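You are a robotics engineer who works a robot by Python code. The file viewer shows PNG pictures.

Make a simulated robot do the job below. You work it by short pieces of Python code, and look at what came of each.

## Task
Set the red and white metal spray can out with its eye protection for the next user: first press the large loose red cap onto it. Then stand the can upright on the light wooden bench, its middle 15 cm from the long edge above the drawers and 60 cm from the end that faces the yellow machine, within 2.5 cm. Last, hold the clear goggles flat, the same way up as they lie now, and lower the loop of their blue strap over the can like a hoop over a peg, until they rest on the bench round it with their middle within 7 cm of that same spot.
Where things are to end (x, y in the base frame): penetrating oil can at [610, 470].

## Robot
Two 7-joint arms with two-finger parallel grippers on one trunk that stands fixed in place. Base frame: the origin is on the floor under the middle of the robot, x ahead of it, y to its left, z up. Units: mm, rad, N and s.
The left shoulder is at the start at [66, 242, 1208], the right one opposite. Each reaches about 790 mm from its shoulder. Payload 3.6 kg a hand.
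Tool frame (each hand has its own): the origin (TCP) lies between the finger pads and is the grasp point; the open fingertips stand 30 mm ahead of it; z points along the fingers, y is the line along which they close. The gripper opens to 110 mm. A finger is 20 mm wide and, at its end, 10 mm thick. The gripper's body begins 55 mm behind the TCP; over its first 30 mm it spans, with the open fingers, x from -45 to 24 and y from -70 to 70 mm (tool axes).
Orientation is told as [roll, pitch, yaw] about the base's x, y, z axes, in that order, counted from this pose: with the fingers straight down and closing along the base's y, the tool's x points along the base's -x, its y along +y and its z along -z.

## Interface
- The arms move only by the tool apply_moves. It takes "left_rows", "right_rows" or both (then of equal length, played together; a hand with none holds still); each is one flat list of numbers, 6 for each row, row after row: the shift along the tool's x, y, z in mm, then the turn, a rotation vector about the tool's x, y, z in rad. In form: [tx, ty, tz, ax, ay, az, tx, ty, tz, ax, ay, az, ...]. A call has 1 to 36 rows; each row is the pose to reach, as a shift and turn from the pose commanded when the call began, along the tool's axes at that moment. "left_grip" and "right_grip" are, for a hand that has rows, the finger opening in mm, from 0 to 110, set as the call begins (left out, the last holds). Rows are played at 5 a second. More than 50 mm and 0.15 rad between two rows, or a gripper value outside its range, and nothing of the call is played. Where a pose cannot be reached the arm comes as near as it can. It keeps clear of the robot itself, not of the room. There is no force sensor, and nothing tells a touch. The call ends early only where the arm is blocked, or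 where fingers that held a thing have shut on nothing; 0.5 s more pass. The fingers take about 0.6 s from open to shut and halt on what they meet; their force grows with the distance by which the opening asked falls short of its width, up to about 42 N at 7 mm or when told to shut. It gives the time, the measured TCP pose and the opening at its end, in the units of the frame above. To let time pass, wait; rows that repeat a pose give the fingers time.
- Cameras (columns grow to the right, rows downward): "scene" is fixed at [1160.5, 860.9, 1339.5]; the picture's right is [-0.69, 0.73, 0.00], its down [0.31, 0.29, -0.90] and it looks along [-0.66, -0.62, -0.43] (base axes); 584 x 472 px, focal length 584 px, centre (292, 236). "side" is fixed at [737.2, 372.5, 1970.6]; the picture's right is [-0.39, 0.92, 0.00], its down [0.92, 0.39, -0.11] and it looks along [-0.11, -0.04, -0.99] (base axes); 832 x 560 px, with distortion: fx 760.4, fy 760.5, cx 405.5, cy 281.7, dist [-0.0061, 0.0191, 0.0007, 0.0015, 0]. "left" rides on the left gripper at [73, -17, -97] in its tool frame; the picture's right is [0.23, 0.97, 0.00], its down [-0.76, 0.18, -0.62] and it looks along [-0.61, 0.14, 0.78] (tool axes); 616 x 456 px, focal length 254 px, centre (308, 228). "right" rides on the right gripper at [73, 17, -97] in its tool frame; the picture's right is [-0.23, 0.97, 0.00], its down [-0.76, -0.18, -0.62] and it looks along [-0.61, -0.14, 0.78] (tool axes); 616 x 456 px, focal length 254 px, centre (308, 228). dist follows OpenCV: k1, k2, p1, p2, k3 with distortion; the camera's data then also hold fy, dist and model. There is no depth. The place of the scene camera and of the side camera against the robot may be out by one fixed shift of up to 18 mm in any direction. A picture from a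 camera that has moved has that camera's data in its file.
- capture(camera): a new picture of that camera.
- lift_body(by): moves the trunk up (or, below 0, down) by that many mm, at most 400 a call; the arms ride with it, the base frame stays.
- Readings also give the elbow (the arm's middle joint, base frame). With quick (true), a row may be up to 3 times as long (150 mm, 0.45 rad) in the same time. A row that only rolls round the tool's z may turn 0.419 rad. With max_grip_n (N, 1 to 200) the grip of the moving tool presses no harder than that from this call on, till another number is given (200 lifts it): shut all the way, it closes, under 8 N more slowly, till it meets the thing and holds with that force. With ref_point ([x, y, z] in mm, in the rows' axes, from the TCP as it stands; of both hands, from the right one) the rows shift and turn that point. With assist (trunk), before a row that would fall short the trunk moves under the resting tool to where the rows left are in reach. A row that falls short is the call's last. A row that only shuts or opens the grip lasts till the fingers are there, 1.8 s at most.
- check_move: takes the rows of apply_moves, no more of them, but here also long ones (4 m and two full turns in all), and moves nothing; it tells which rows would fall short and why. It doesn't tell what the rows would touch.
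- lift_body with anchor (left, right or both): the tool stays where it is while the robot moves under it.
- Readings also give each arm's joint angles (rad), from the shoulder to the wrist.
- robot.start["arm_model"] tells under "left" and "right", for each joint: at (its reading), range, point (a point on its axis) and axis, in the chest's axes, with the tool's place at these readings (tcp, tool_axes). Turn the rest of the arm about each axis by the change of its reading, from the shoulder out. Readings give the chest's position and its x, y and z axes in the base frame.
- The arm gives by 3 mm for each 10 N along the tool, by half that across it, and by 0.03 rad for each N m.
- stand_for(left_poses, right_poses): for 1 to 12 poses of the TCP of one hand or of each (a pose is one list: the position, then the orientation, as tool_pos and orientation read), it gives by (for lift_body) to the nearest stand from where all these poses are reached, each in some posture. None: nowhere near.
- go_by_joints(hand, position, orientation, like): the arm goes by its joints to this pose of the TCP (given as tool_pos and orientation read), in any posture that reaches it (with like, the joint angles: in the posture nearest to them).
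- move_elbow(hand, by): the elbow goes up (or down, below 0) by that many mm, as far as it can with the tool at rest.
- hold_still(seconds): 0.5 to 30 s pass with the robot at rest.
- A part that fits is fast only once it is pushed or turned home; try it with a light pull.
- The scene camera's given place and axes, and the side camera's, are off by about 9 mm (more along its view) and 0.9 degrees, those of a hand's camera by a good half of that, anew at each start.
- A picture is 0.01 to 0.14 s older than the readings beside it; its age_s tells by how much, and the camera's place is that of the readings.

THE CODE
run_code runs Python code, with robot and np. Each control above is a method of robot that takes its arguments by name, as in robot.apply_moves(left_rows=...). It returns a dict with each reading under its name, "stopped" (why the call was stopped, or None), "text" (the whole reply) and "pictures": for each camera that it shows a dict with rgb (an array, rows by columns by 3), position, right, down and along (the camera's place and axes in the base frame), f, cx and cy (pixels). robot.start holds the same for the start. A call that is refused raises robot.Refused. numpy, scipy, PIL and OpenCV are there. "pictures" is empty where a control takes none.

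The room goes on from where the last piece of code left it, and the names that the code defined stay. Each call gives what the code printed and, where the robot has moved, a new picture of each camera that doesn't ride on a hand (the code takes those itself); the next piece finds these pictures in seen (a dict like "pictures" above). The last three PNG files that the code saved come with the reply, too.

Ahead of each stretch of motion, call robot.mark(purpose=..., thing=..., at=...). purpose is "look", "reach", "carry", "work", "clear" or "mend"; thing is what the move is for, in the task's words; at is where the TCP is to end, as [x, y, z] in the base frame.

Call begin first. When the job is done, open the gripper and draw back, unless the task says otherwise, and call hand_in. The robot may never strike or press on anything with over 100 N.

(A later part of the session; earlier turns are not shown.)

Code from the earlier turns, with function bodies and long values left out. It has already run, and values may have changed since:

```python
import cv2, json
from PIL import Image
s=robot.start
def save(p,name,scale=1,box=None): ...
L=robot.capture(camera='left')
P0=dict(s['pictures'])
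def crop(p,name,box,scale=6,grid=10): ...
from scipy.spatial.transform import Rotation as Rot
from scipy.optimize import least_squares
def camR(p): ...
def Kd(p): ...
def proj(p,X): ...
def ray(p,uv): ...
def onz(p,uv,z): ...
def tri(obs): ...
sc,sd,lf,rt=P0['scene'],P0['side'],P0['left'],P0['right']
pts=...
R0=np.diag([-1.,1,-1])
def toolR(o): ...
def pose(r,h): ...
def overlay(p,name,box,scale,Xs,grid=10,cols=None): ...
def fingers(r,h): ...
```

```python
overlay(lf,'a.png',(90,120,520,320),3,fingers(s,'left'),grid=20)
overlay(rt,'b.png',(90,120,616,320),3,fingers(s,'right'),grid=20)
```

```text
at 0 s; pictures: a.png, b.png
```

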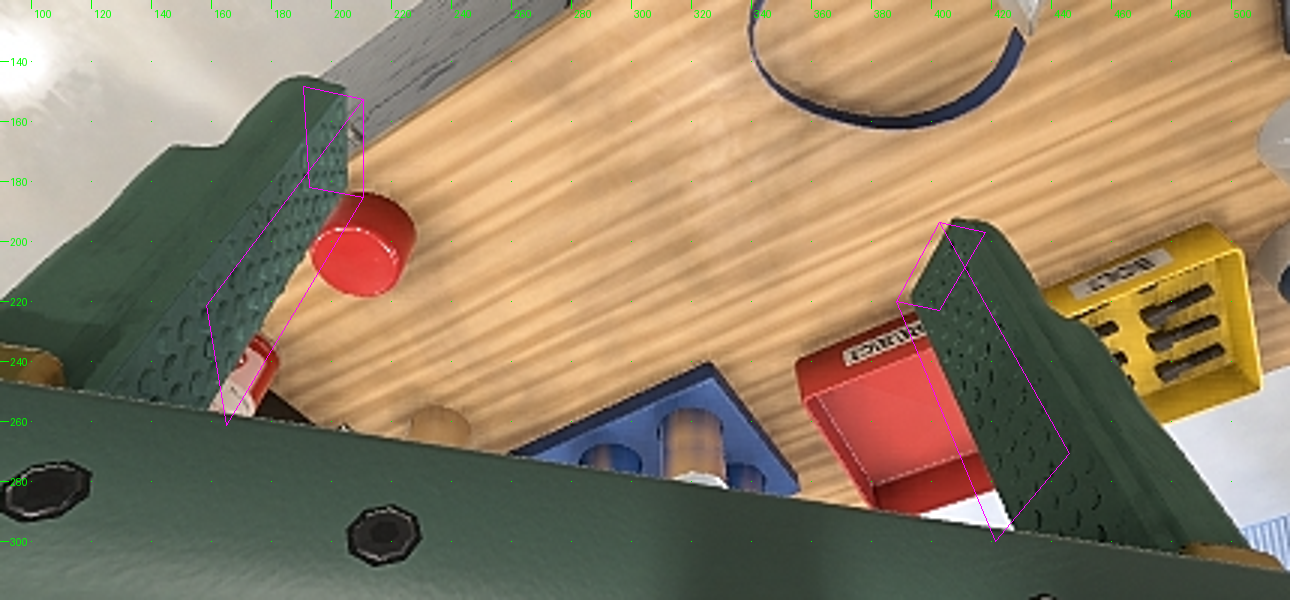

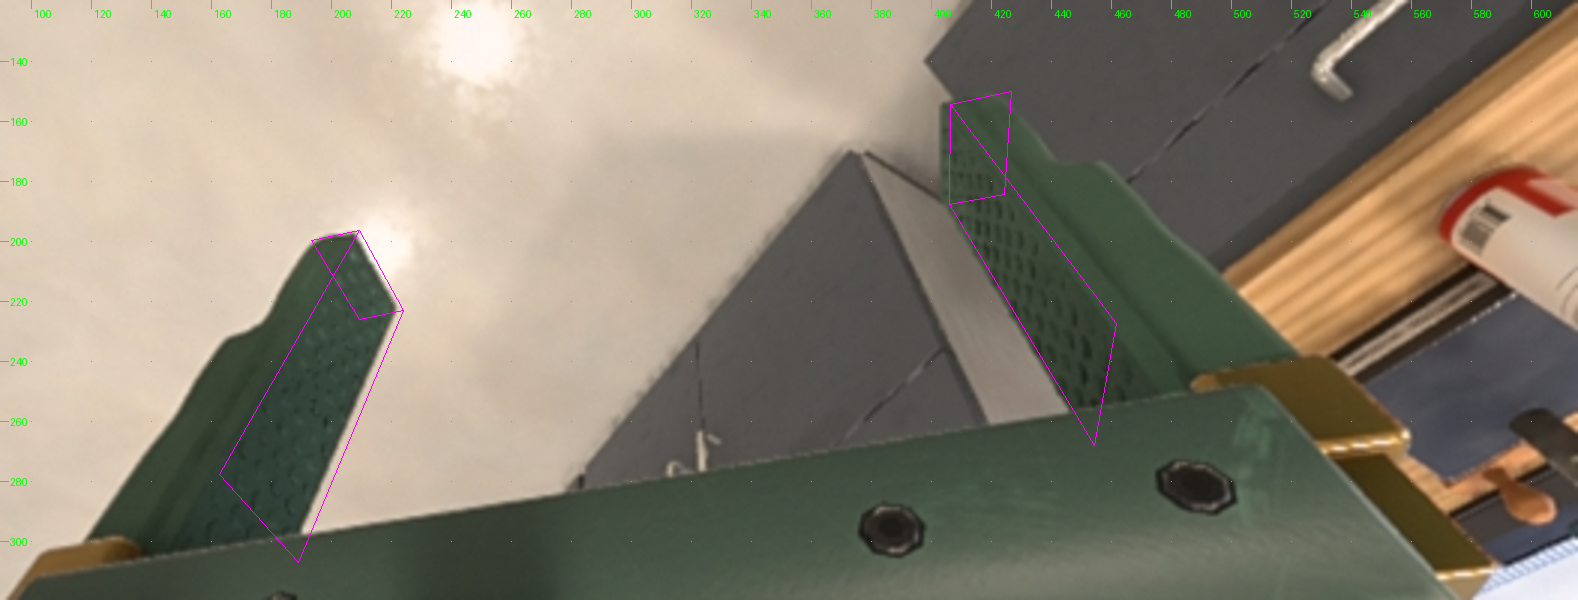

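```python
def montage(items,name,cols=3):
    ims=[]
    for it in items:
        p,box,scl=it[:3]
        if len(it)>3: overlay(p,'_t.jpg.bmp',box,scl,it[3])
        else: crop(p,'_t.jpg.bmp',box,scl)
        ims.append(Image.open('_t.jpg.bmp').copy())
    w=max(i.width for i in ims);h=max(i.height for i in ims)
    rows=(len(ims)+cols-1)//cols
    M=Image.new('RGB',(w*cols,h*rows))
    for k,i in enumerate(ims): M.paste(i,((k%cols)*w,(k//cols)*h))
    M.save(name)
montage([(lf,(180,140,230,190),10),(lf,(380,180,430,230),10),(rt,(185,185,235,235),10),(rt,(385,145,435,195),10)],'a.png',2)
montage([(lf,(500,0,616,150),6),(sd,(710,85,832,235),6)],'b.png',2)
montage([(lf,(345,185,520,300),6),(sd,(555,365,832,560),4)],'c.png',1)
```

```text
at 0 s; pictures: a.png, b.png, c.png
```

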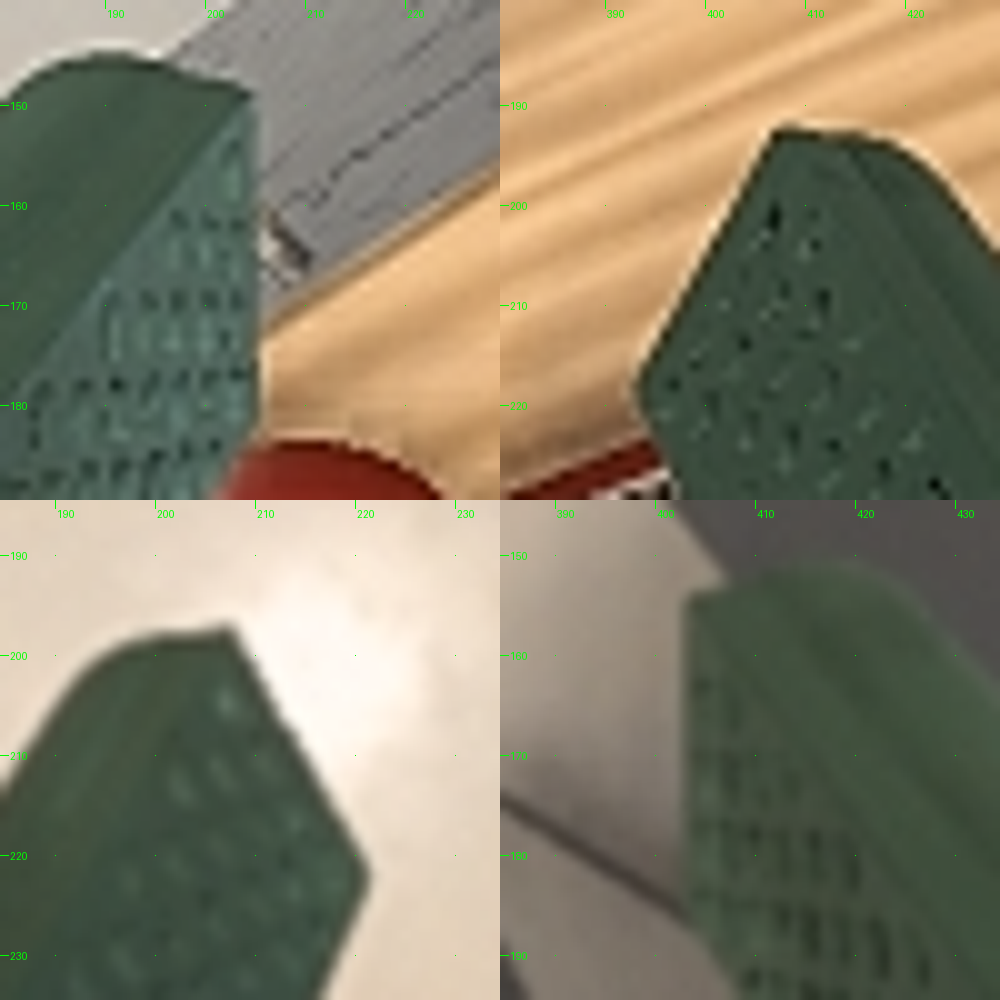

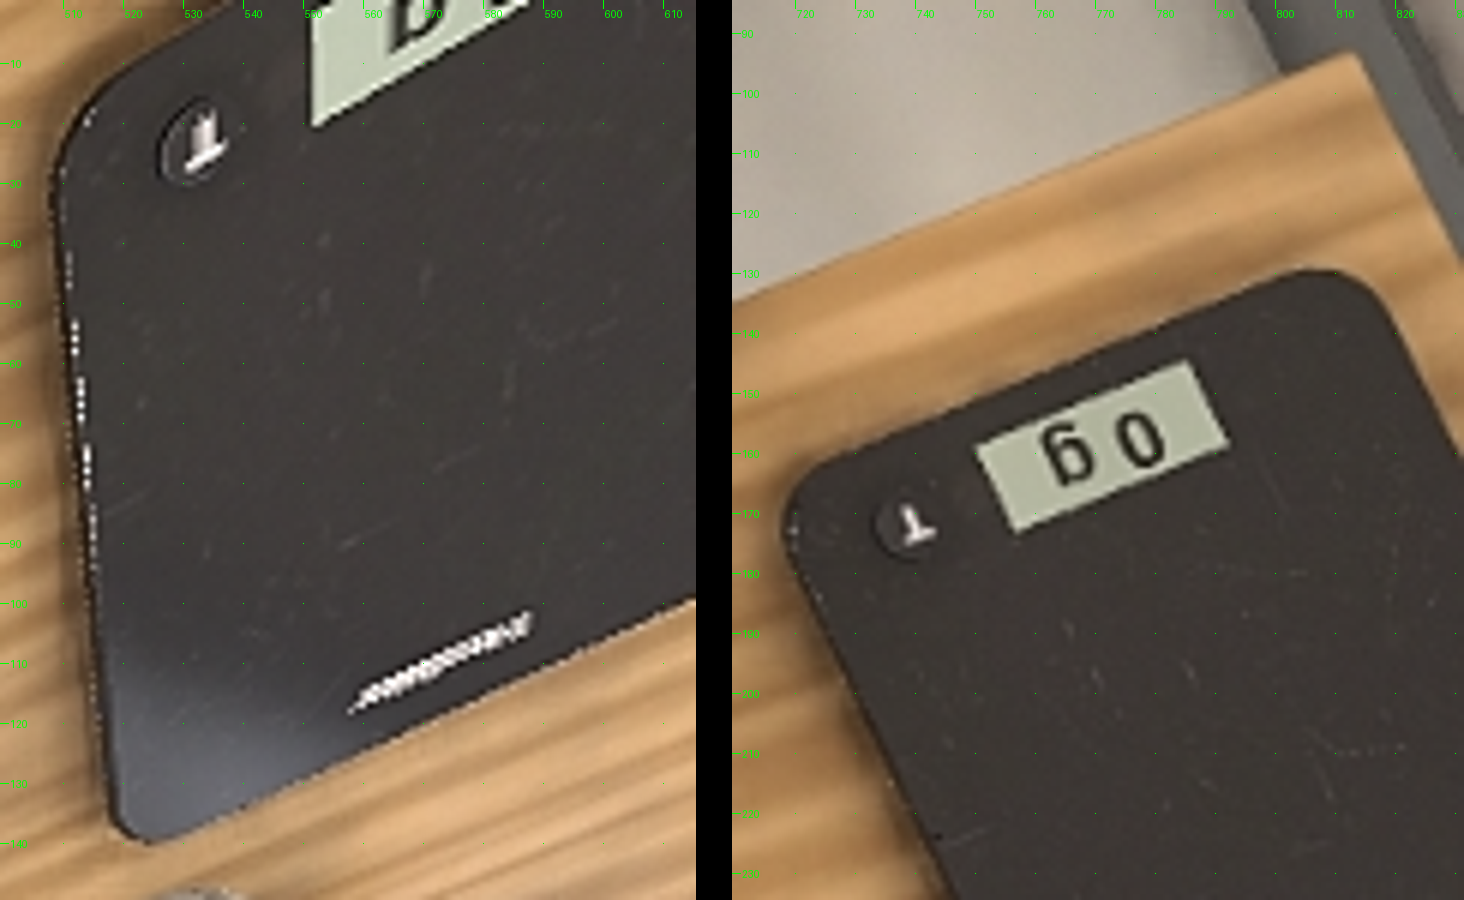

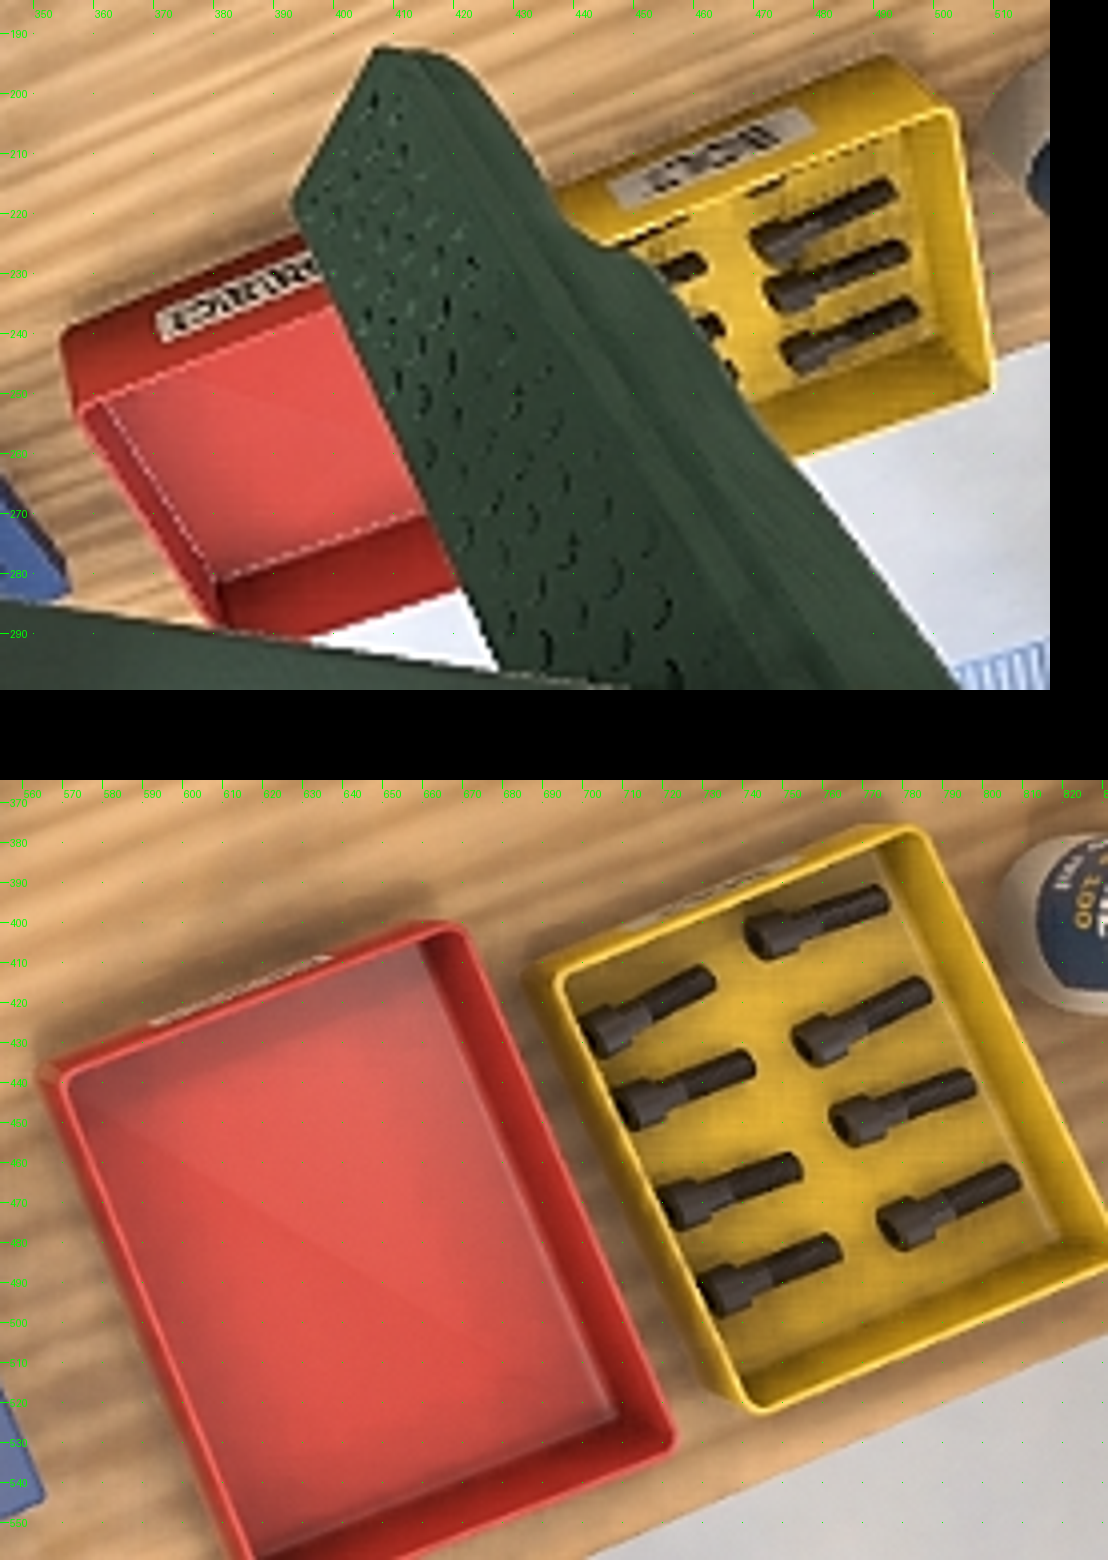

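```python
def darkc(p,uv,r,th=None):
    g=p['rgb'].astype(float)
    u,v=map(int,uv);w=g[v-r:v+r+1,u-r:u+r+1]
    m=((w[...,1]-w[...,0])<6).astype(np.uint8)
    from scipy import ndimage as ni
    m=ni.binary_fill_holes(ni.binary_closing(m));lab,n=ni.label(m);m=lab==lab[r,r]
    ys,xs=np.nonzero(m);return xs.mean()+u-r,ys.mean()+v-r,m.sum()
for uv in[(105,283),(218,298),(443,327),(519,337)]: print(darkc(lf,uv,22))
for uv in[(108,336),(180,325),(387,296),(489,282)]: print(darkc(rt,uv,22))
def edgepts(p,a,b,n=12,r=5):
    g=p['rgb'].astype(float);f=(g[...,0]-g[...,2])
    out=[]
    for t in np.linspace(0,1,n):
        u=int(round(a[0]+(b[0]-a[0])*t));v=int(round(a[1]+(b[1]-a[1])*t))
        c=f[v-r:v+r+1,u];d=np.clip(np.diff(c),0,None);k=d.argmax()
        lo,hi=max(0,k-1),min(len(d),k+2)
        out.append((u,v-r+0.5+(d[lo:hi]*np.arange(lo,hi)).sum()/d[lo:hi].sum()))
    return np.array(out)
E_sd=np.vstack([edgepts(sd,(110,381),(235,330),4),edgepts(sd,(380,270),(550,200),5),edgepts(sd,(680,147),(790,102),4)])
E_sc=np.vstack([edgepts(sc,(5,331),(55,330),2),edgepts(sc,(125,330),(185,329),2),edgepts(sc,(245,329),(400,327),4),edgepts(sc,(545,326),(580,326),2)])
E_lf=edgepts(lf,(212,169),(455,9),8)
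print(E_sd,E_sc,E_lf)
montage([(sc,(160,410,350,472),6),(sd,(410,415,560,560),6)],'a.png',1)
montage([(rt,(490,110,616,260),7),(sd,(90,360,130,400),10)],'b.png',2)
```

```text
(np.float64(104.41527446300717), np.float64(283.5966587112172), np.int64(419))
(np.float64(217.44225352112676), np.float64(298.0281690140845), np.int64(355))
(np.float64(442.34387351778656), np.float64(327.14229249011856), np.int64(253))
(np.float64(518.3933054393306), np.float64(336.9958158995816), np.int64(239))
(np.float64(106.61910519951633), np.float64(344.86940749697703), np.int64(827))
(np.float64(179.4331797235023), np.float64(325.66359447004606), np.int64(217))
(np.float64(386.78073089700996), np.float64(296.39867109634554), np.int64(301))
(np.float64(488.2780898876405), np.float64(281.9157303370786), np.int64(356))
[[110.    379.641]
 [152.    362.482]
 [193.    345.571]
 [235.    328.558]
 [380.    269.36 ]
 [422.    251.88 ]
 [465.    234.557]
 [508.    216.645]
 [550.    199.648]
 [680.    146.667]
 [717.    131.605]
 [753.    117.398]
 [790.    102.379]] [[  5.    330.633]
 [ 55.    330.568]
 [125.    329.659]
 [185.    329.467]
 [245.    328.625]
 [297.    328.359]
 [348.    327.5  ]
 [400.    327.338]
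 [545.    326.449]
 [580.    325.643]] [[212.    167.519]
 [247.    143.54 ]
 [281.    120.56 ]
 [316.     97.52 ]
 [351.     73.938]
 [386.     50.952]
 [420.     27.952]
 [455.      4.935]]
at 0 s; pictures: a.png, b.png
```

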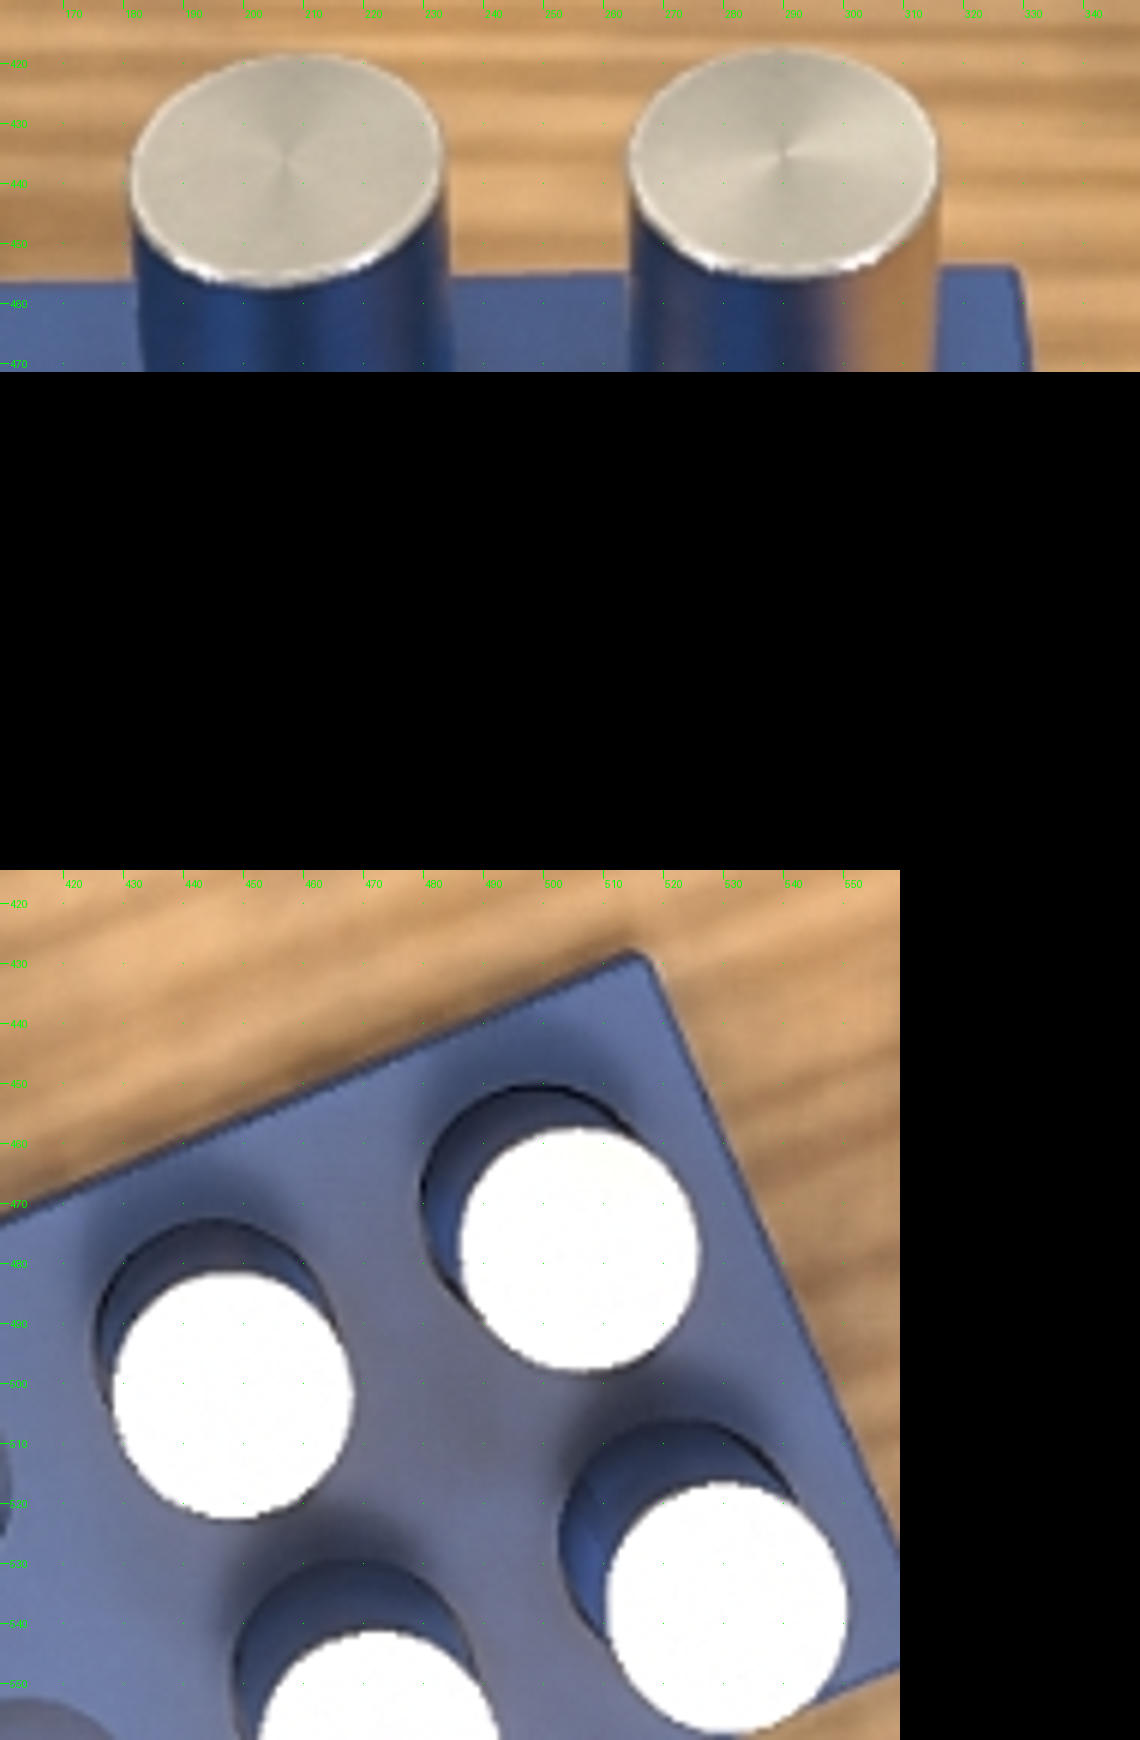

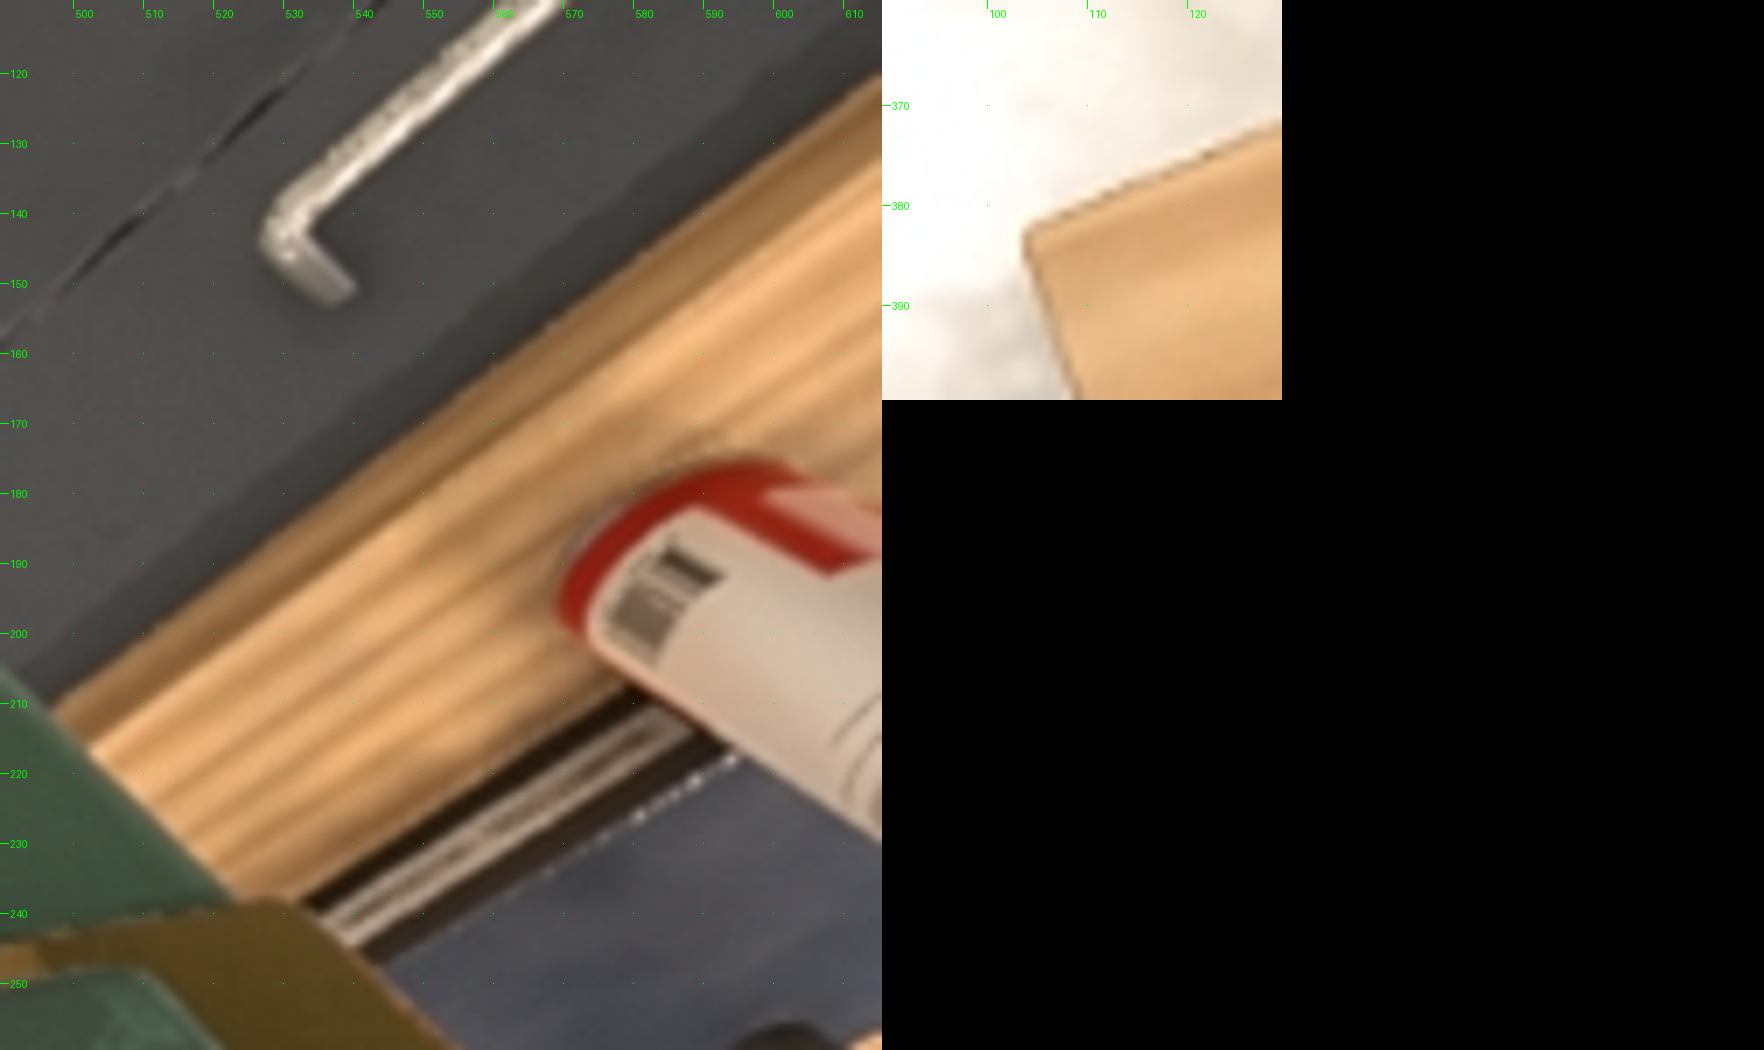

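```python
for p in (lf,rt): print({a:b for a,b in p.items() if a!='rgb'})
print({k:v for k,v in L.items() if k!='pictures'})
for k in P0: P0[k]['cam']=k
def fproj(p,X):
    Xc=(np.atleast_2d(X)-p['position'])@p['R'].T
    x=Xc[:,0]/Xc[:,2];y=Xc[:,1]/Xc[:,2]
    if 'dist' in p:
        k1,k2,p1,p2,k3=p['dist'];r2=x*x+y*y;f=1+k1*r2+k2*r2*r2+k3*r2**3
        x,y=x*f+2*p1*x*y+p2*(r2+2*x*x),y*f+p1*(r2+2*y*y)+2*p2*x*y
    return np.c_[x*p['f']+p['cx']-0.5,y*p.get('fy',p['f'])+p['cy']-0.5]
def corr(p,V=None):
    V=V or VAL
    d=V['c_'+p['cam']];Rm=p.setdefault('R0',camR(p)) if 'R0' not in p else p['R0']
    q=dict(p);R2=Rot.from_rotvec(d[:3]).as_matrix()@Rm
    q['position']=p['position']+Rm.T@d[3:];q['R']=R2;q['right'],q['down'],q['along']=R2
    return q
VAL={}; RES={}
def solve(verbose=True,loss='soft_l1'):
    keys=list(VAL);sz=[np.size(VAL[k]) for k in keys];off=np.r_[0,np.cumsum(sz)]
    un=lambda x:{k:x[off[i]:off[i+1]] for i,k in enumerate(keys)}
    def F(x):
        V=un(x);return np.concatenate([np.ravel(f(V)) for f in RES.values()])
    x0=np.concatenate([np.ravel(VAL[k]).astype(float) for k in keys])
    r=least_squares(F,x0,loss=loss,f_scale=2,x_scale='jac',max_nfev=40)
    VAL.update(un(r.x));C=np.linalg.pinv(r.jac.T@r.jac);SD=un(np.sqrt(np.diag(C)))
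    if verbose:
        for k in keys: print(k,VAL[k],'+-',SD[k])
        for k,f in RES.items():
            e=np.ravel(f(VAL))
            if np.abs(e).max()>1.5: print('  res',k,e.round(1) if len(e)<14 else ('rms',np.sqrt((e**2).mean()).round(2)))
    return SD
for c,(a,t) in dict(scene=(0.012,10),side=(0.012,10),left=(0.007,4),right=(0.007,4)).items():
    VAL['c_'+c]=np.zeros(6);RES['prior_'+c]=lambda V,c=c,a=a,t=t:V['c_'+c]/np.array([a]*3+[t]*3)
def addpt(name,obs,sig=0.7):
    if name not in VAL: VAL[name]=tri(obs)[0]
    for p,uv in obs:
        RES[f'{name}_{p["cam"]}_{id(p)%9973}']=lambda V,p=p,uv=uv:(fproj(corr(p,V),V[name])[0]-uv)/sig
def addtool(name,p,r,h,fx,uv,sig=0.7):
    t,Rm=pose(r,h)
    RES[name]=lambda V:(fproj(corr(p,V),t+Rm@np.array(fx(V) if callable(fx) else fx,float))[0]-uv)/sig
pts['bluecornerR']=[(sc,(329.2,453.8)),(sd,(517,427.8)),(lf,(327,245.3))]
pts.update({'st2':[(sc,(206.8,436.8)),(sd,(448.3,501.8))],'st3':[(sc,(290.2,435.5)),(sd,(506,477.5))],
 'disp':[(lf,(551.6,21)),(sd,(756.5,173.5))],'T':[(lf,(534,25.5)),(sd,(740.6,173.6))],
 'ybin':[(lf,(503,202.5)),(sd,(783.5,376.5))],'rbin':[(lf,(357.5,253)),(sd,(570,439))],
 'sc1':[(lf,(493,215.8)),(sd,(786.5,416))],'sc2':[(lf,(495.5,226)),(sd,(797.5,439))],'sc3':[(lf,(497,235.7)),(sd,(808.5,463))]})
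for k,o in pts.items(): addpt(k,o,1.0 if k[:3] in('str','ybi','rbi','sc1','sc2','sc3','blu','cap') else 0.5)
w=54.95
VAL['tip']=np.array([10.,30.]);RES['tip']=lambda V:(V['tip']-[10,30])/[0.5,0.5]
T_=lambda sx,sy:(lambda V:[sx*V['tip'][0],sy*w,V['tip'][1]])
for i,(sx,sy,uv) in enumerate([(1,-1,(205,148.7)),(-1,-1,(205.6,182))  ,(1,1,(406.8,192)),(-1,1,(392.6,218.8))]): addtool(f'lf_f{i}',lf,s,'left',T_(sx,sy),uv)
for i,(sx,sy,uv) in enumerate([(1,-1,(207.8,196.7)),(-1,-1,(221.8,222.3)),(1,1,(403,153.8)),(-1,1,(402.8,186.3))]): addtool(f'rt_f{i}',rt,s,'right',T_(sx,sy),uv)
addtool('sc_l1',sc,s,'left',T_(-1,1),(449.4,102.2));addtool('sc_l2',sc,s,'left',T_(1,-1),(390.3,90),1.2)
addtool('sc_r1',sc,s,'right',T_(1,-1),(72.7,60));addtool('sc_r2',sc,s,'right',T_(-1,1),(90.7,66.2))
addtool('sd_l1',sd,s,'left',T_(-1,-1),(512.3,89.7));addtool('sd_l2',sd,s,'left',T_(-1,1),(609.2,127.7))
# bench edge: normal angle, offset, height
VAL['edge']=np.array([0.75,620,790.])
def edgeres(p,E,sig):
    def f(V):
        a,o,z=V['edge'];n=np.array([np.cos(a),np.sin(a),0]);tt=np.array([-n[1],n[0],0]);q=corr(p,V)
        X0=n*o+[0,0,z];N=np.cross(X0-q['position'],tt);N/=np.linalg.norm(N)
        return (Ec@q['R'])@N*q['f']/sig
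    Ec=np.array([camR(p)@ray(p,e) for e in E]);return f
RES['e_sd']=edgeres(sd,E_sd,1);RES['e_sc']=edgeres(sc,E_sc,1)
RES['e_lf']=edgeres(lf,[(206,174),(240,151),(320,98.7),(391,51)],1);RES['e_rt']=edgeres(rt,[(502.5,216.5),(615,132)],1)
solve()
```

```text
{'position': array([ 327.5,  387.3, 1300.5]), 'right': array([-0.23 ,  0.973, -0.001]), 'down': array([0.76 , 0.18 , 0.624]), 'along': array([ 0.608,  0.143, -0.781]), 'f': 254.3, 'cx': 308.0, 'cy': 228.0, 'age_s': 0.019}
{'position': array([ 430.3, -369.4, 1271.9]), 'right': array([ 0.227,  0.974, -0.   ]), 'down': array([ 0.762, -0.177,  0.623]), 'along': array([ 0.606, -0.141, -0.782]), 'f': 254.3, 'cx': 308.0, 'cy': 228.0, 'age_s': 0.048}
{'stopped': None, 'text': 'taken', 'taken': ''}
c_scene [-0.016 -0.008  0.006 -0.175  1.168  8.02 ] +- [0.003 0.003 0.002 3.456 3.471 3.506]
c_side [-0.009  0.008 -0.005 -5.519 -3.453  8.899] +- [0.005 0.003 0.003 3.201 4.191 3.537]
c_left [ 0.003 -0.006 -0.001 -0.943 -0.071  7.08 ] +- [0.004 0.003 0.003 0.602 0.732 0.636]
c_right [-0.    -0.001 -0.004  1.131  0.602 -0.782] +- [0.006 0.005 0.003 0.918 0.974 0.657]
captop [678.938 253.58  843.099] +- [1.85  2.001 2.544]
nozzle [828.734 146.13  960.359] +- [1.61  2.374 2.04 ]
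steel [882.927 317.168 885.027] +- [2.195 1.999 2.327]
bolt [919.337 237.983 813.061] +- [2.3   2.458 2.557]
platecorner [899.438 230.761 805.48 ] +- [2.245 2.462 2.556]
blackcorner [867.821 165.109 839.221] +- [1.97  2.556 2.398]
strapL_top [428.328 482.133 844.478] +- [1.739 1.409 2.524]
strapR_top [428.632 635.612 845.192] +- [1.931 1.683 2.544]
strapR_bot [425.552 636.073 823.267] +- [2.007 2.545 5.314]
bluecornerR [745.805 538.606 822.32 ] +- [2.444 1.624 2.73 ]
bluecornerL [935.161 350.328 822.372] +- [2.689 2.476 3.079]
st2 [873.686 477.388 895.485] +- [2.479 1.57  2.358]
st3 [812.967 538.282 895.495] +- [2.392 1.372 2.294]
disp [245.82  737.568 815.355] +- [2.114 3.228 4.934]
T [256.711 714.106 818.7  ] +- [2.029 3.019 4.842]
ybin [527.01  868.21  835.906] +- [2.499 3.768 5.274]
rbin [731.108 610.62  847.728] +- [2.662 2.144 4.997]
sc1 [576.121 903.189 807.515] +- [2.791 4.075 5.771]
sc2 [601.552 928.986 808.074] +- [2.913 4.215 5.84 ]
sc3 [628.284 955.431 807.186] +- [3.06  4.386 5.957]
tip [ 9.605 29.92 ] +- [0.15  0.495]
edge [  0.784 609.6   799.17 ] +- [0.003 1.723 2.086]
  res prior_left [ 0.4 -0.8 -0.1 -0.2 -0.   1.8]
at 0 s; pictures: none, as the robot has not moved
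```

```python
C={k:corr(p) for k,p in P0.items()}
zb=VAL['edge'][2]
A=onz(C['side'],(103.3,382.3),zb);B=onz(C['side'],(813.3,92.7),zb)
t=(B-A)/np.linalg.norm(B-A);n=np.array([t[1],-t[0],0])
print(A,B,np.linalg.norm(B-A),t,n)
print('from A',A+600*t+150*n,'from B',B-600*t+150*n)
def circ(c,r,n=48):
    a=np.linspace(0,2*np.pi,n);return np.c_[c[0]+r*np.cos(a),c[1]+r*np.sin(a),np.full(n,c[2])]
cx,cy=VAL['nozzle'][:2];kx,ky=VAL['captop'][:2]
X=[circ((cx,cy,zb),32),circ((cx,cy,925),32),circ((cx,cy,950),16),circ((cx,cy,960),8),circ((kx,ky,zb),32),circ((kx,ky,843),32)]
montage([(C['scene'],(40,250,250,380),7,X),(C['side'],(190,275,400,410),7,X)],'a.png',1)
montage([(C['left'],(150,170,240,270),8,X),(C['right'],(550,150,616,250),8,X)],'b.png',2)
for nm,uv in dict(blueTL=(152,484),blueTR=(207,464)).items():
    for z in (950,1000,1050,1100): print(nm,onz(C['side'],uv,z),proj(C['scene'],onz(C['side'],uv,z)))
montage([(C['scene'],(0,230,100,472),4),(C['side'],(130,400,320,560),6)],'c.png',2)
```

```text
[925.014 -63.978 799.17 ] [ 81.259 781.48  799.17 ] 1194.4547202025078 [-0.706  0.708  0.   ] [0.708 0.706 0.   ]
from A [607.351 466.673 799.17 ] from B [611.268 462.748 799.17 ]
blueTL [994.659 107.064 950.   ] [[-60.355 305.484]]
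blueTL [ 981.844  119.84  1000.   ] [[-54.999 269.911]]
blueTL [ 969.029  132.615 1050.   ] [[-49.334 232.281]]
blueTL [ 956.213  145.391 1100.   ] [[-43.331 192.408]]
blueTR [943.722 162.935 950.   ] [[ -0.158 306.396]]
blueTR [ 933.423  172.951 1000.   ] [[  3.836 270.771]]
blueTR [ 923.124  182.967 1050.   ] [[  8.061 233.087]]
blueTR [ 912.825  192.983 1100.   ] [[ 12.537 193.159]]
at 0 s; pictures: a.png, b.png
```

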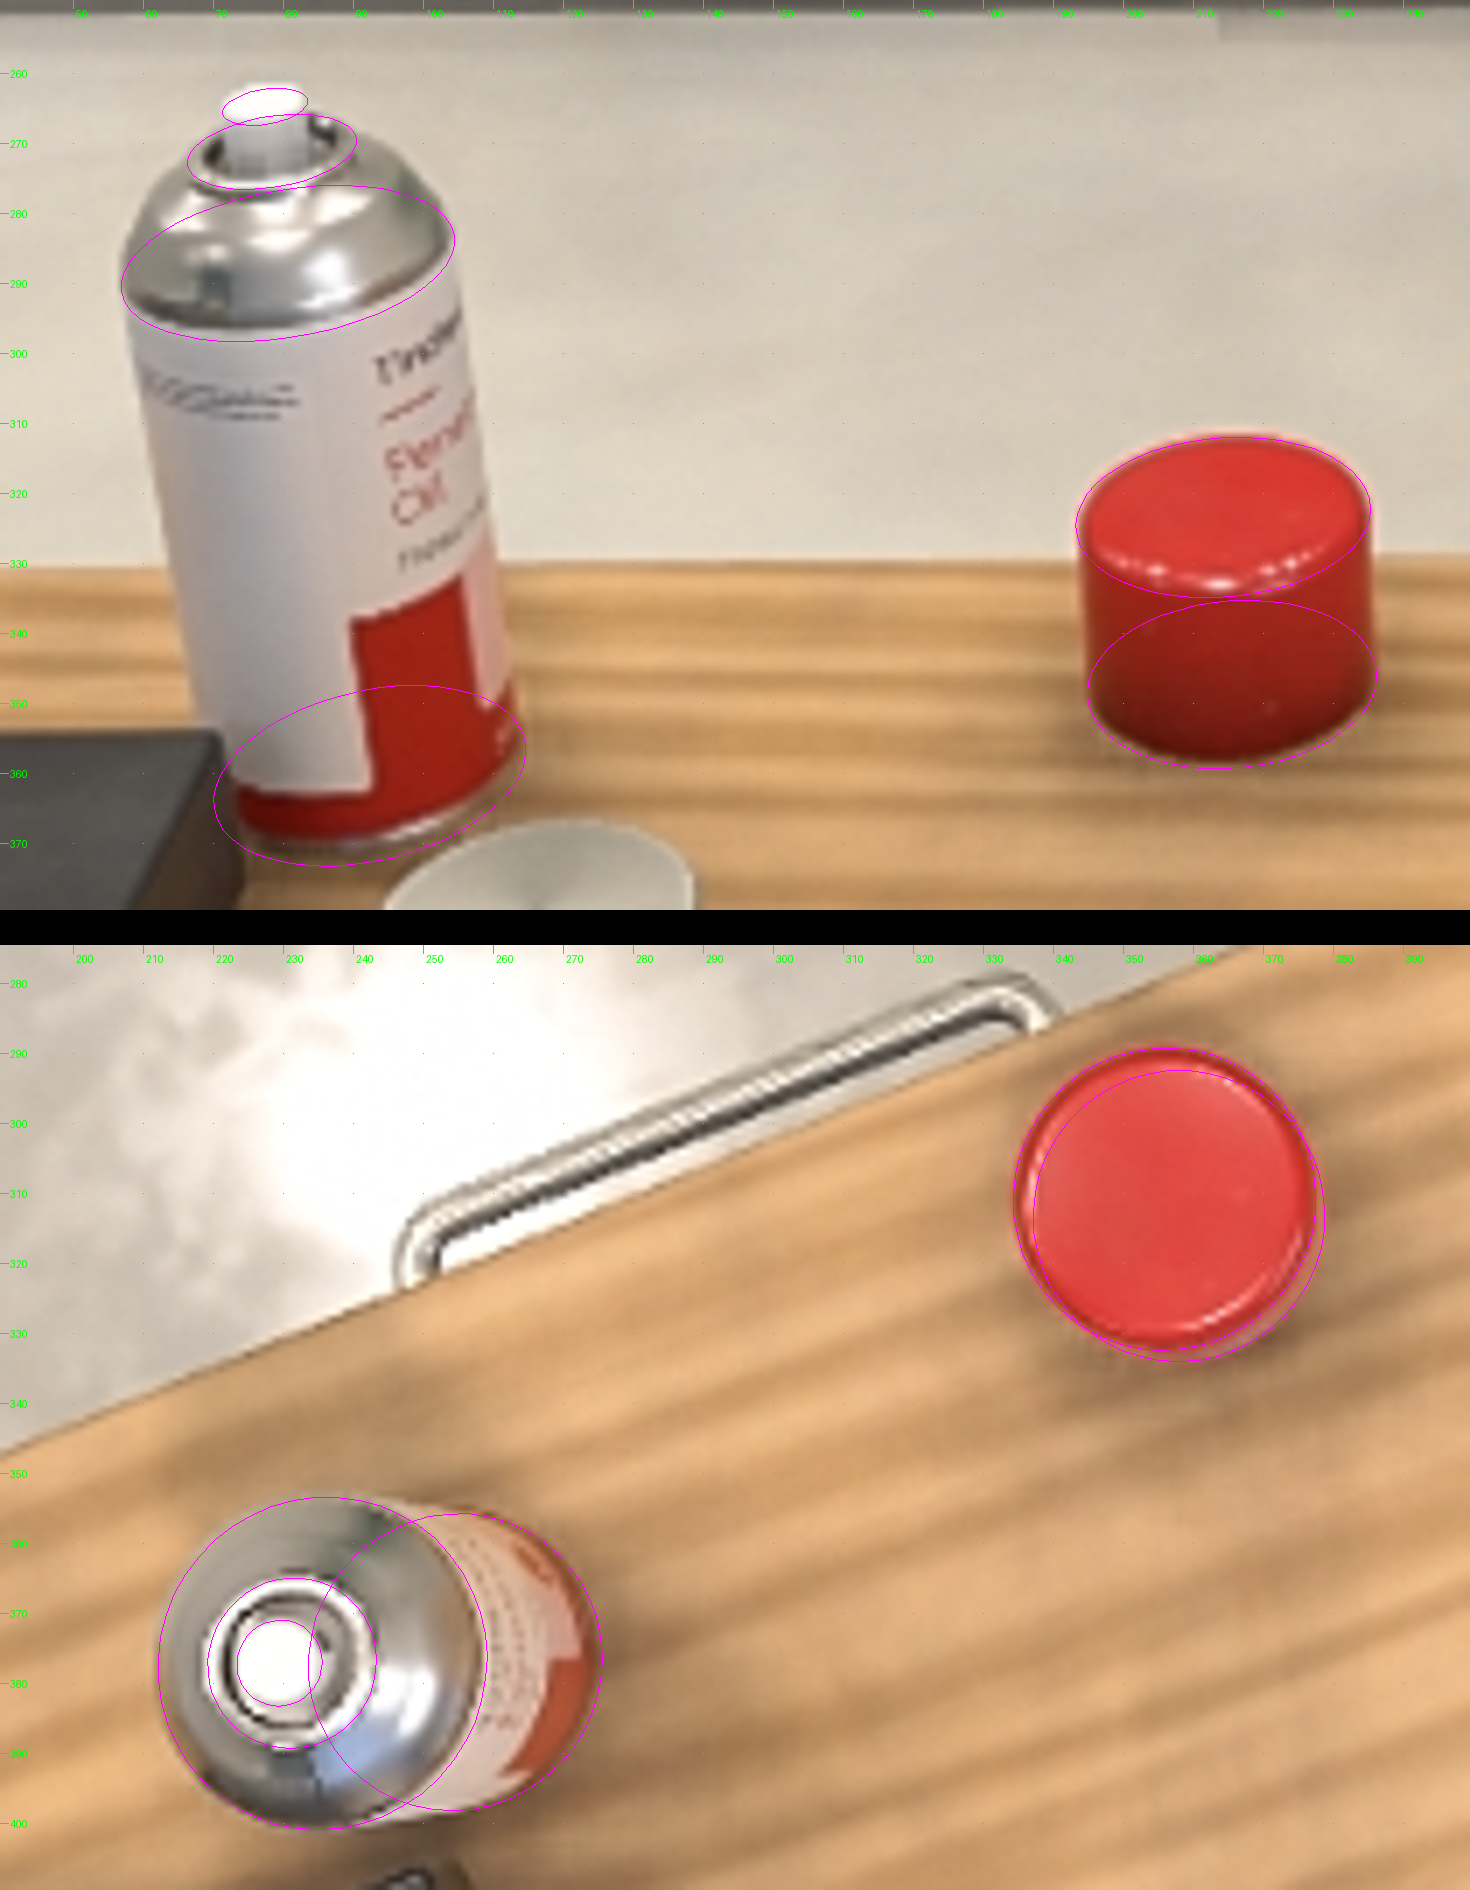

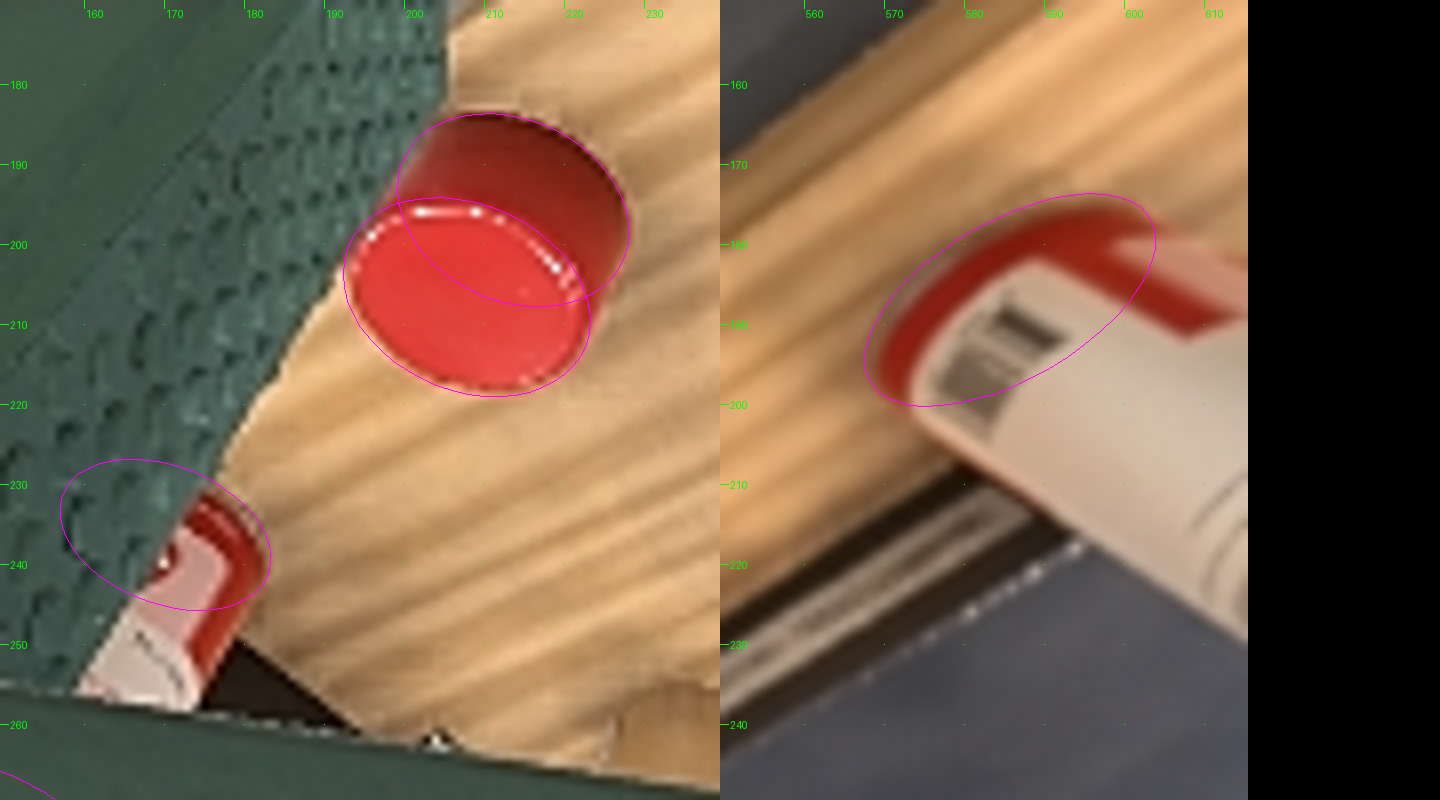

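```python
def ori(Rm): return Rot.from_matrix(Rm@R0.T).as_euler('xyz').tolist()
def mkR(yaw,tilt=0,spin=0):
    # fingers lean forward (toward heading yaw) by tilt
    return Rot.from_euler('z',yaw).as_matrix()@Rot.from_euler('y',-tilt).as_matrix()@Rot.from_euler('z',spin).as_matrix()@R0
for h in('left','right'):
  for tilt in (0,20,35,50,65,80):
    yaw=np.radians(0 if h=='left' else 35)
    o=ori(mkR(yaw,np.radians(tilt)))
    for nm,ps in dict(cap=[[679,254,835]],can=[[829,146,1020],[829,146,955]],all=[[679,254,835],[829,146,1020],[829,146,955],[610,467,955]]).items():
        try:
            r=robot.stand_for(**{h+'_poses':[p+o for p in ps]});print(h,tilt,nm,r['text'].replace('\n',' | '))
        except robot.Refused as e: print(h,tilt,nm,'REF',e)
```

```text
left 0 cap by: -300.0
left 0 can by: None
left 0 all by: None
left 20 cap by: -200.0
left 20 can by: None
left 20 all by: None
left 35 cap by: -100.0
left 35 can by: None
left 35 all by: None
left 50 cap by: -100.0
left 50 can by: -300.0
left 50 all by: -300.0
left 65 cap by: -100.0
left 65 can by: -300.0
left 65 all by: -300.0
left 80 cap by: -100.0
left 80 can by: -300.0
left 80 all by: -300.0
right 0 cap by: None
right 0 can by: None
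right 0 all by: None
right 20 cap by: None
right 20 can by: None
right 20 all by: None
right 35 cap by: None
right 35 can by: None
right 35 all by: None
right 50 cap by: -300.0
right 50 can by: None
right 50 all by: None
right 65 cap by: -300.0
right 65 can by: None
right 65 all by: None
right 80 cap by: -300.0
right 80 can by: None
right 80 all by: None
at 0 s; pictures: scene, side
```

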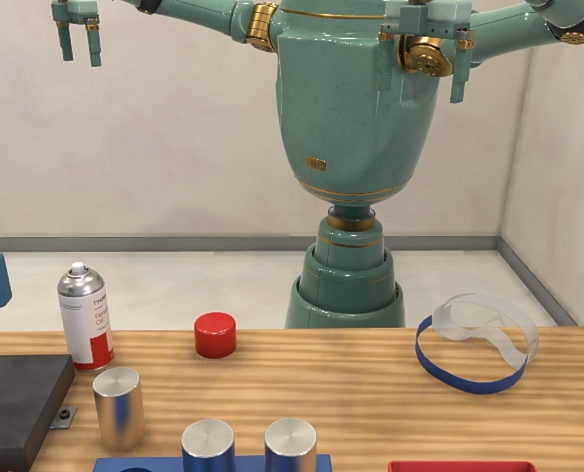

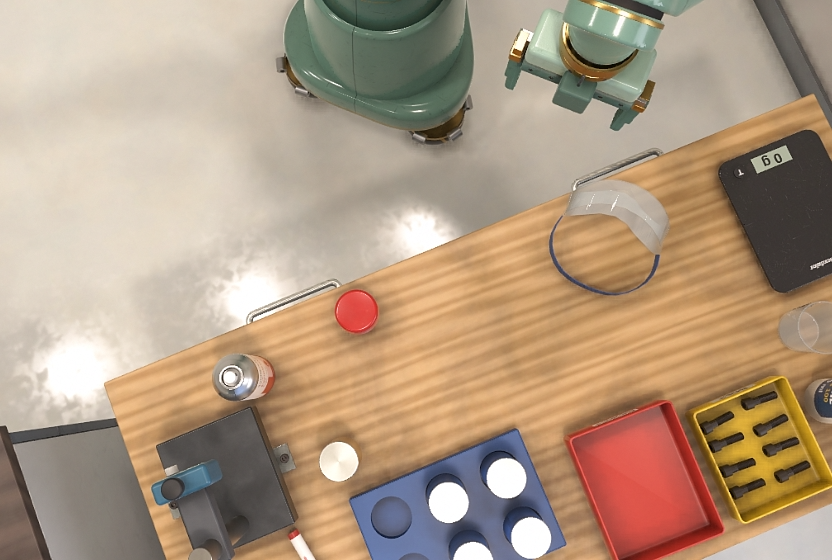

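```python
from scipy.spatial.transform import Slerp
from scipy.interpolate import PchipInterpolator
d2r=np.radians
CMD=[np.array([400.5,404.5,1202.5]),toolR([0,0,0])]
def path(wps,v=160,w=0.55,start=None,nmin=3):
    st=start or CMD
    P=np.array([st[0]]+[np.array(p,float) for p,_ in wps]);Rs=[st[1]]+[r for _,r in wps]
    rv=np.array([Rot.from_matrix(r@st[1].T).as_rotvec() for r in Rs])
    dt=[max(np.linalg.norm(P[i+1]-P[i])/v,Rot.from_matrix(Rs[i+1]@Rs[i].T).magnitude()/w,1e-3) for i in range(len(wps))]
    T=np.r_[0,np.cumsum(dt)];n=max(nmin,int(np.ceil(T[-1]*5*1.3)))
    u=np.linspace(0,1,401);vel=np.minimum(1,np.minimum(u,1-u)/0.22);ss=np.cumsum(vel);ss=(ss-ss[0])/(ss[-1]-ss[0])
    tt=np.interp(np.arange(1,n+1)/n,u,ss)*T[-1]
    Q=PchipInterpolator(T,np.c_[P,rv])(tt)
    return [(q[:3],Rot.from_rotvec(q[3:]).as_matrix()@st[1]) for q in Q]
def rows(ps,start=None):
    p0,Rm=start or CMD
    return [float(x) for p,r in ps for x in np.r_[Rm.T@(np.array(p,float)-p0),Rot.from_matrix(Rm.T@r).as_rotvec()]]
LOG=[]
def show(r):
    p,Rm=pose(r,'left')
    print('stopped',r['stopped'],'| tcp',p,'err',(p-CMD[0]).round(1),'rot err',Rot.from_matrix(Rm@CMD[1].T).as_rotvec().round(3),'grip',r['left_gripper_width'])
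    print('  q',r['left_joint angles'],'elbow',r['left_elbow'],'chest',r.get('chest position'),'t',r['clock'])
def play(ps,**kw):
    r=robot.apply_moves(left_rows=rows(ps),**kw)
    CMD[0],CMD[1]=np.array(ps[-1][0],float),ps[-1][1]
    LOG.append((CMD[0].copy(),CMD[1].copy(),r));show(r);return r
def check(ps): print(robot.check_move(left_rows=rows(ps))['text'])
AM=s['arm_model']['left']
def fk(q,chest=None):
    Rm=np.eye(3);t=np.zeros(3);pts_=[]
    for i in range(7):
        p=np.array(AM['point'][i]);a=np.array(AM['axis'][i]);a=a/np.linalg.norm(a)
        pts_.append(Rm@p+t);Ri=Rot.from_rotvec(a*(q[i]-AM['at'][i])).as_matrix()
        t=t+Rm@(p-Ri@p);Rm=Rm@Ri
    P=np.array(pts_+[Rm@np.array(AM['tcp'])+t]);Rt=Rm@np.array(AM['tool_axes']).T
    if chest is not None:
        Cc=np.array(chest['chest axes']).T;P=P@Cc.T+chest['chest position'];Rt=Cc@Rt
    return P,Rt
print(fk(s['left_joint angles'],s))
Rg=mkR(0,d2r(55))
pre=np.array([679,254,830.])-Rg[:,2]*100
ps=path([(pre+[0,0,305],Rg)]);print(pre,len(ps));check(ps)
for tilt in(45,50,55,60):
  for x in (829,840,850,860,870):
    o=ori(mkR(0,d2r(tilt)));print(tilt,x,robot.stand_for(left_poses=[[x,146,1005]+o,[x,146,945]+o])['text'],end='; ')
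  print()
```

```text
(array([[  66.397,  173.108, 1209.321],
       [  66.37 ,  241.108, 1209.321],
       [  87.436,  330.003, 1229.619],
       [ 161.878,  528.889, 1288.536],
       [ 246.876,  506.027, 1328.278],
       [ 401.189,  404.696, 1393.854],
       [ 401.111,  404.608, 1338.808],
       [ 401.065,  404.393, 1203.896]]), array([[-1.   , -0.002, -0.   ],
       [-0.002,  1.   , -0.002],
       [ 0.   , -0.002, -1.   ]]))
[597.085 254.    887.358] 12
every row is in reach
45 829 by: -300.0; 45 840 by: None; 45 850 by: None; 45 860 by: None; 45 870 by: None; 
50 829 by: -300.0; 50 840 by: -300.0; 50 850 by: -300.0; 50 860 by: None; 50 870 by: None; 
55 829 by: -300.0; 55 840 by: -300.0; 55 850 by: -300.0; 55 860 by: -300.0; 55 870 by: -300.0; 
60 829 by: -300.0; 60 840 by: -300.0; 60 850 by: -300.0; 60 860 by: -300.0; 60 870 by: -300.0;
at 0 s; pictures: scene, side
```

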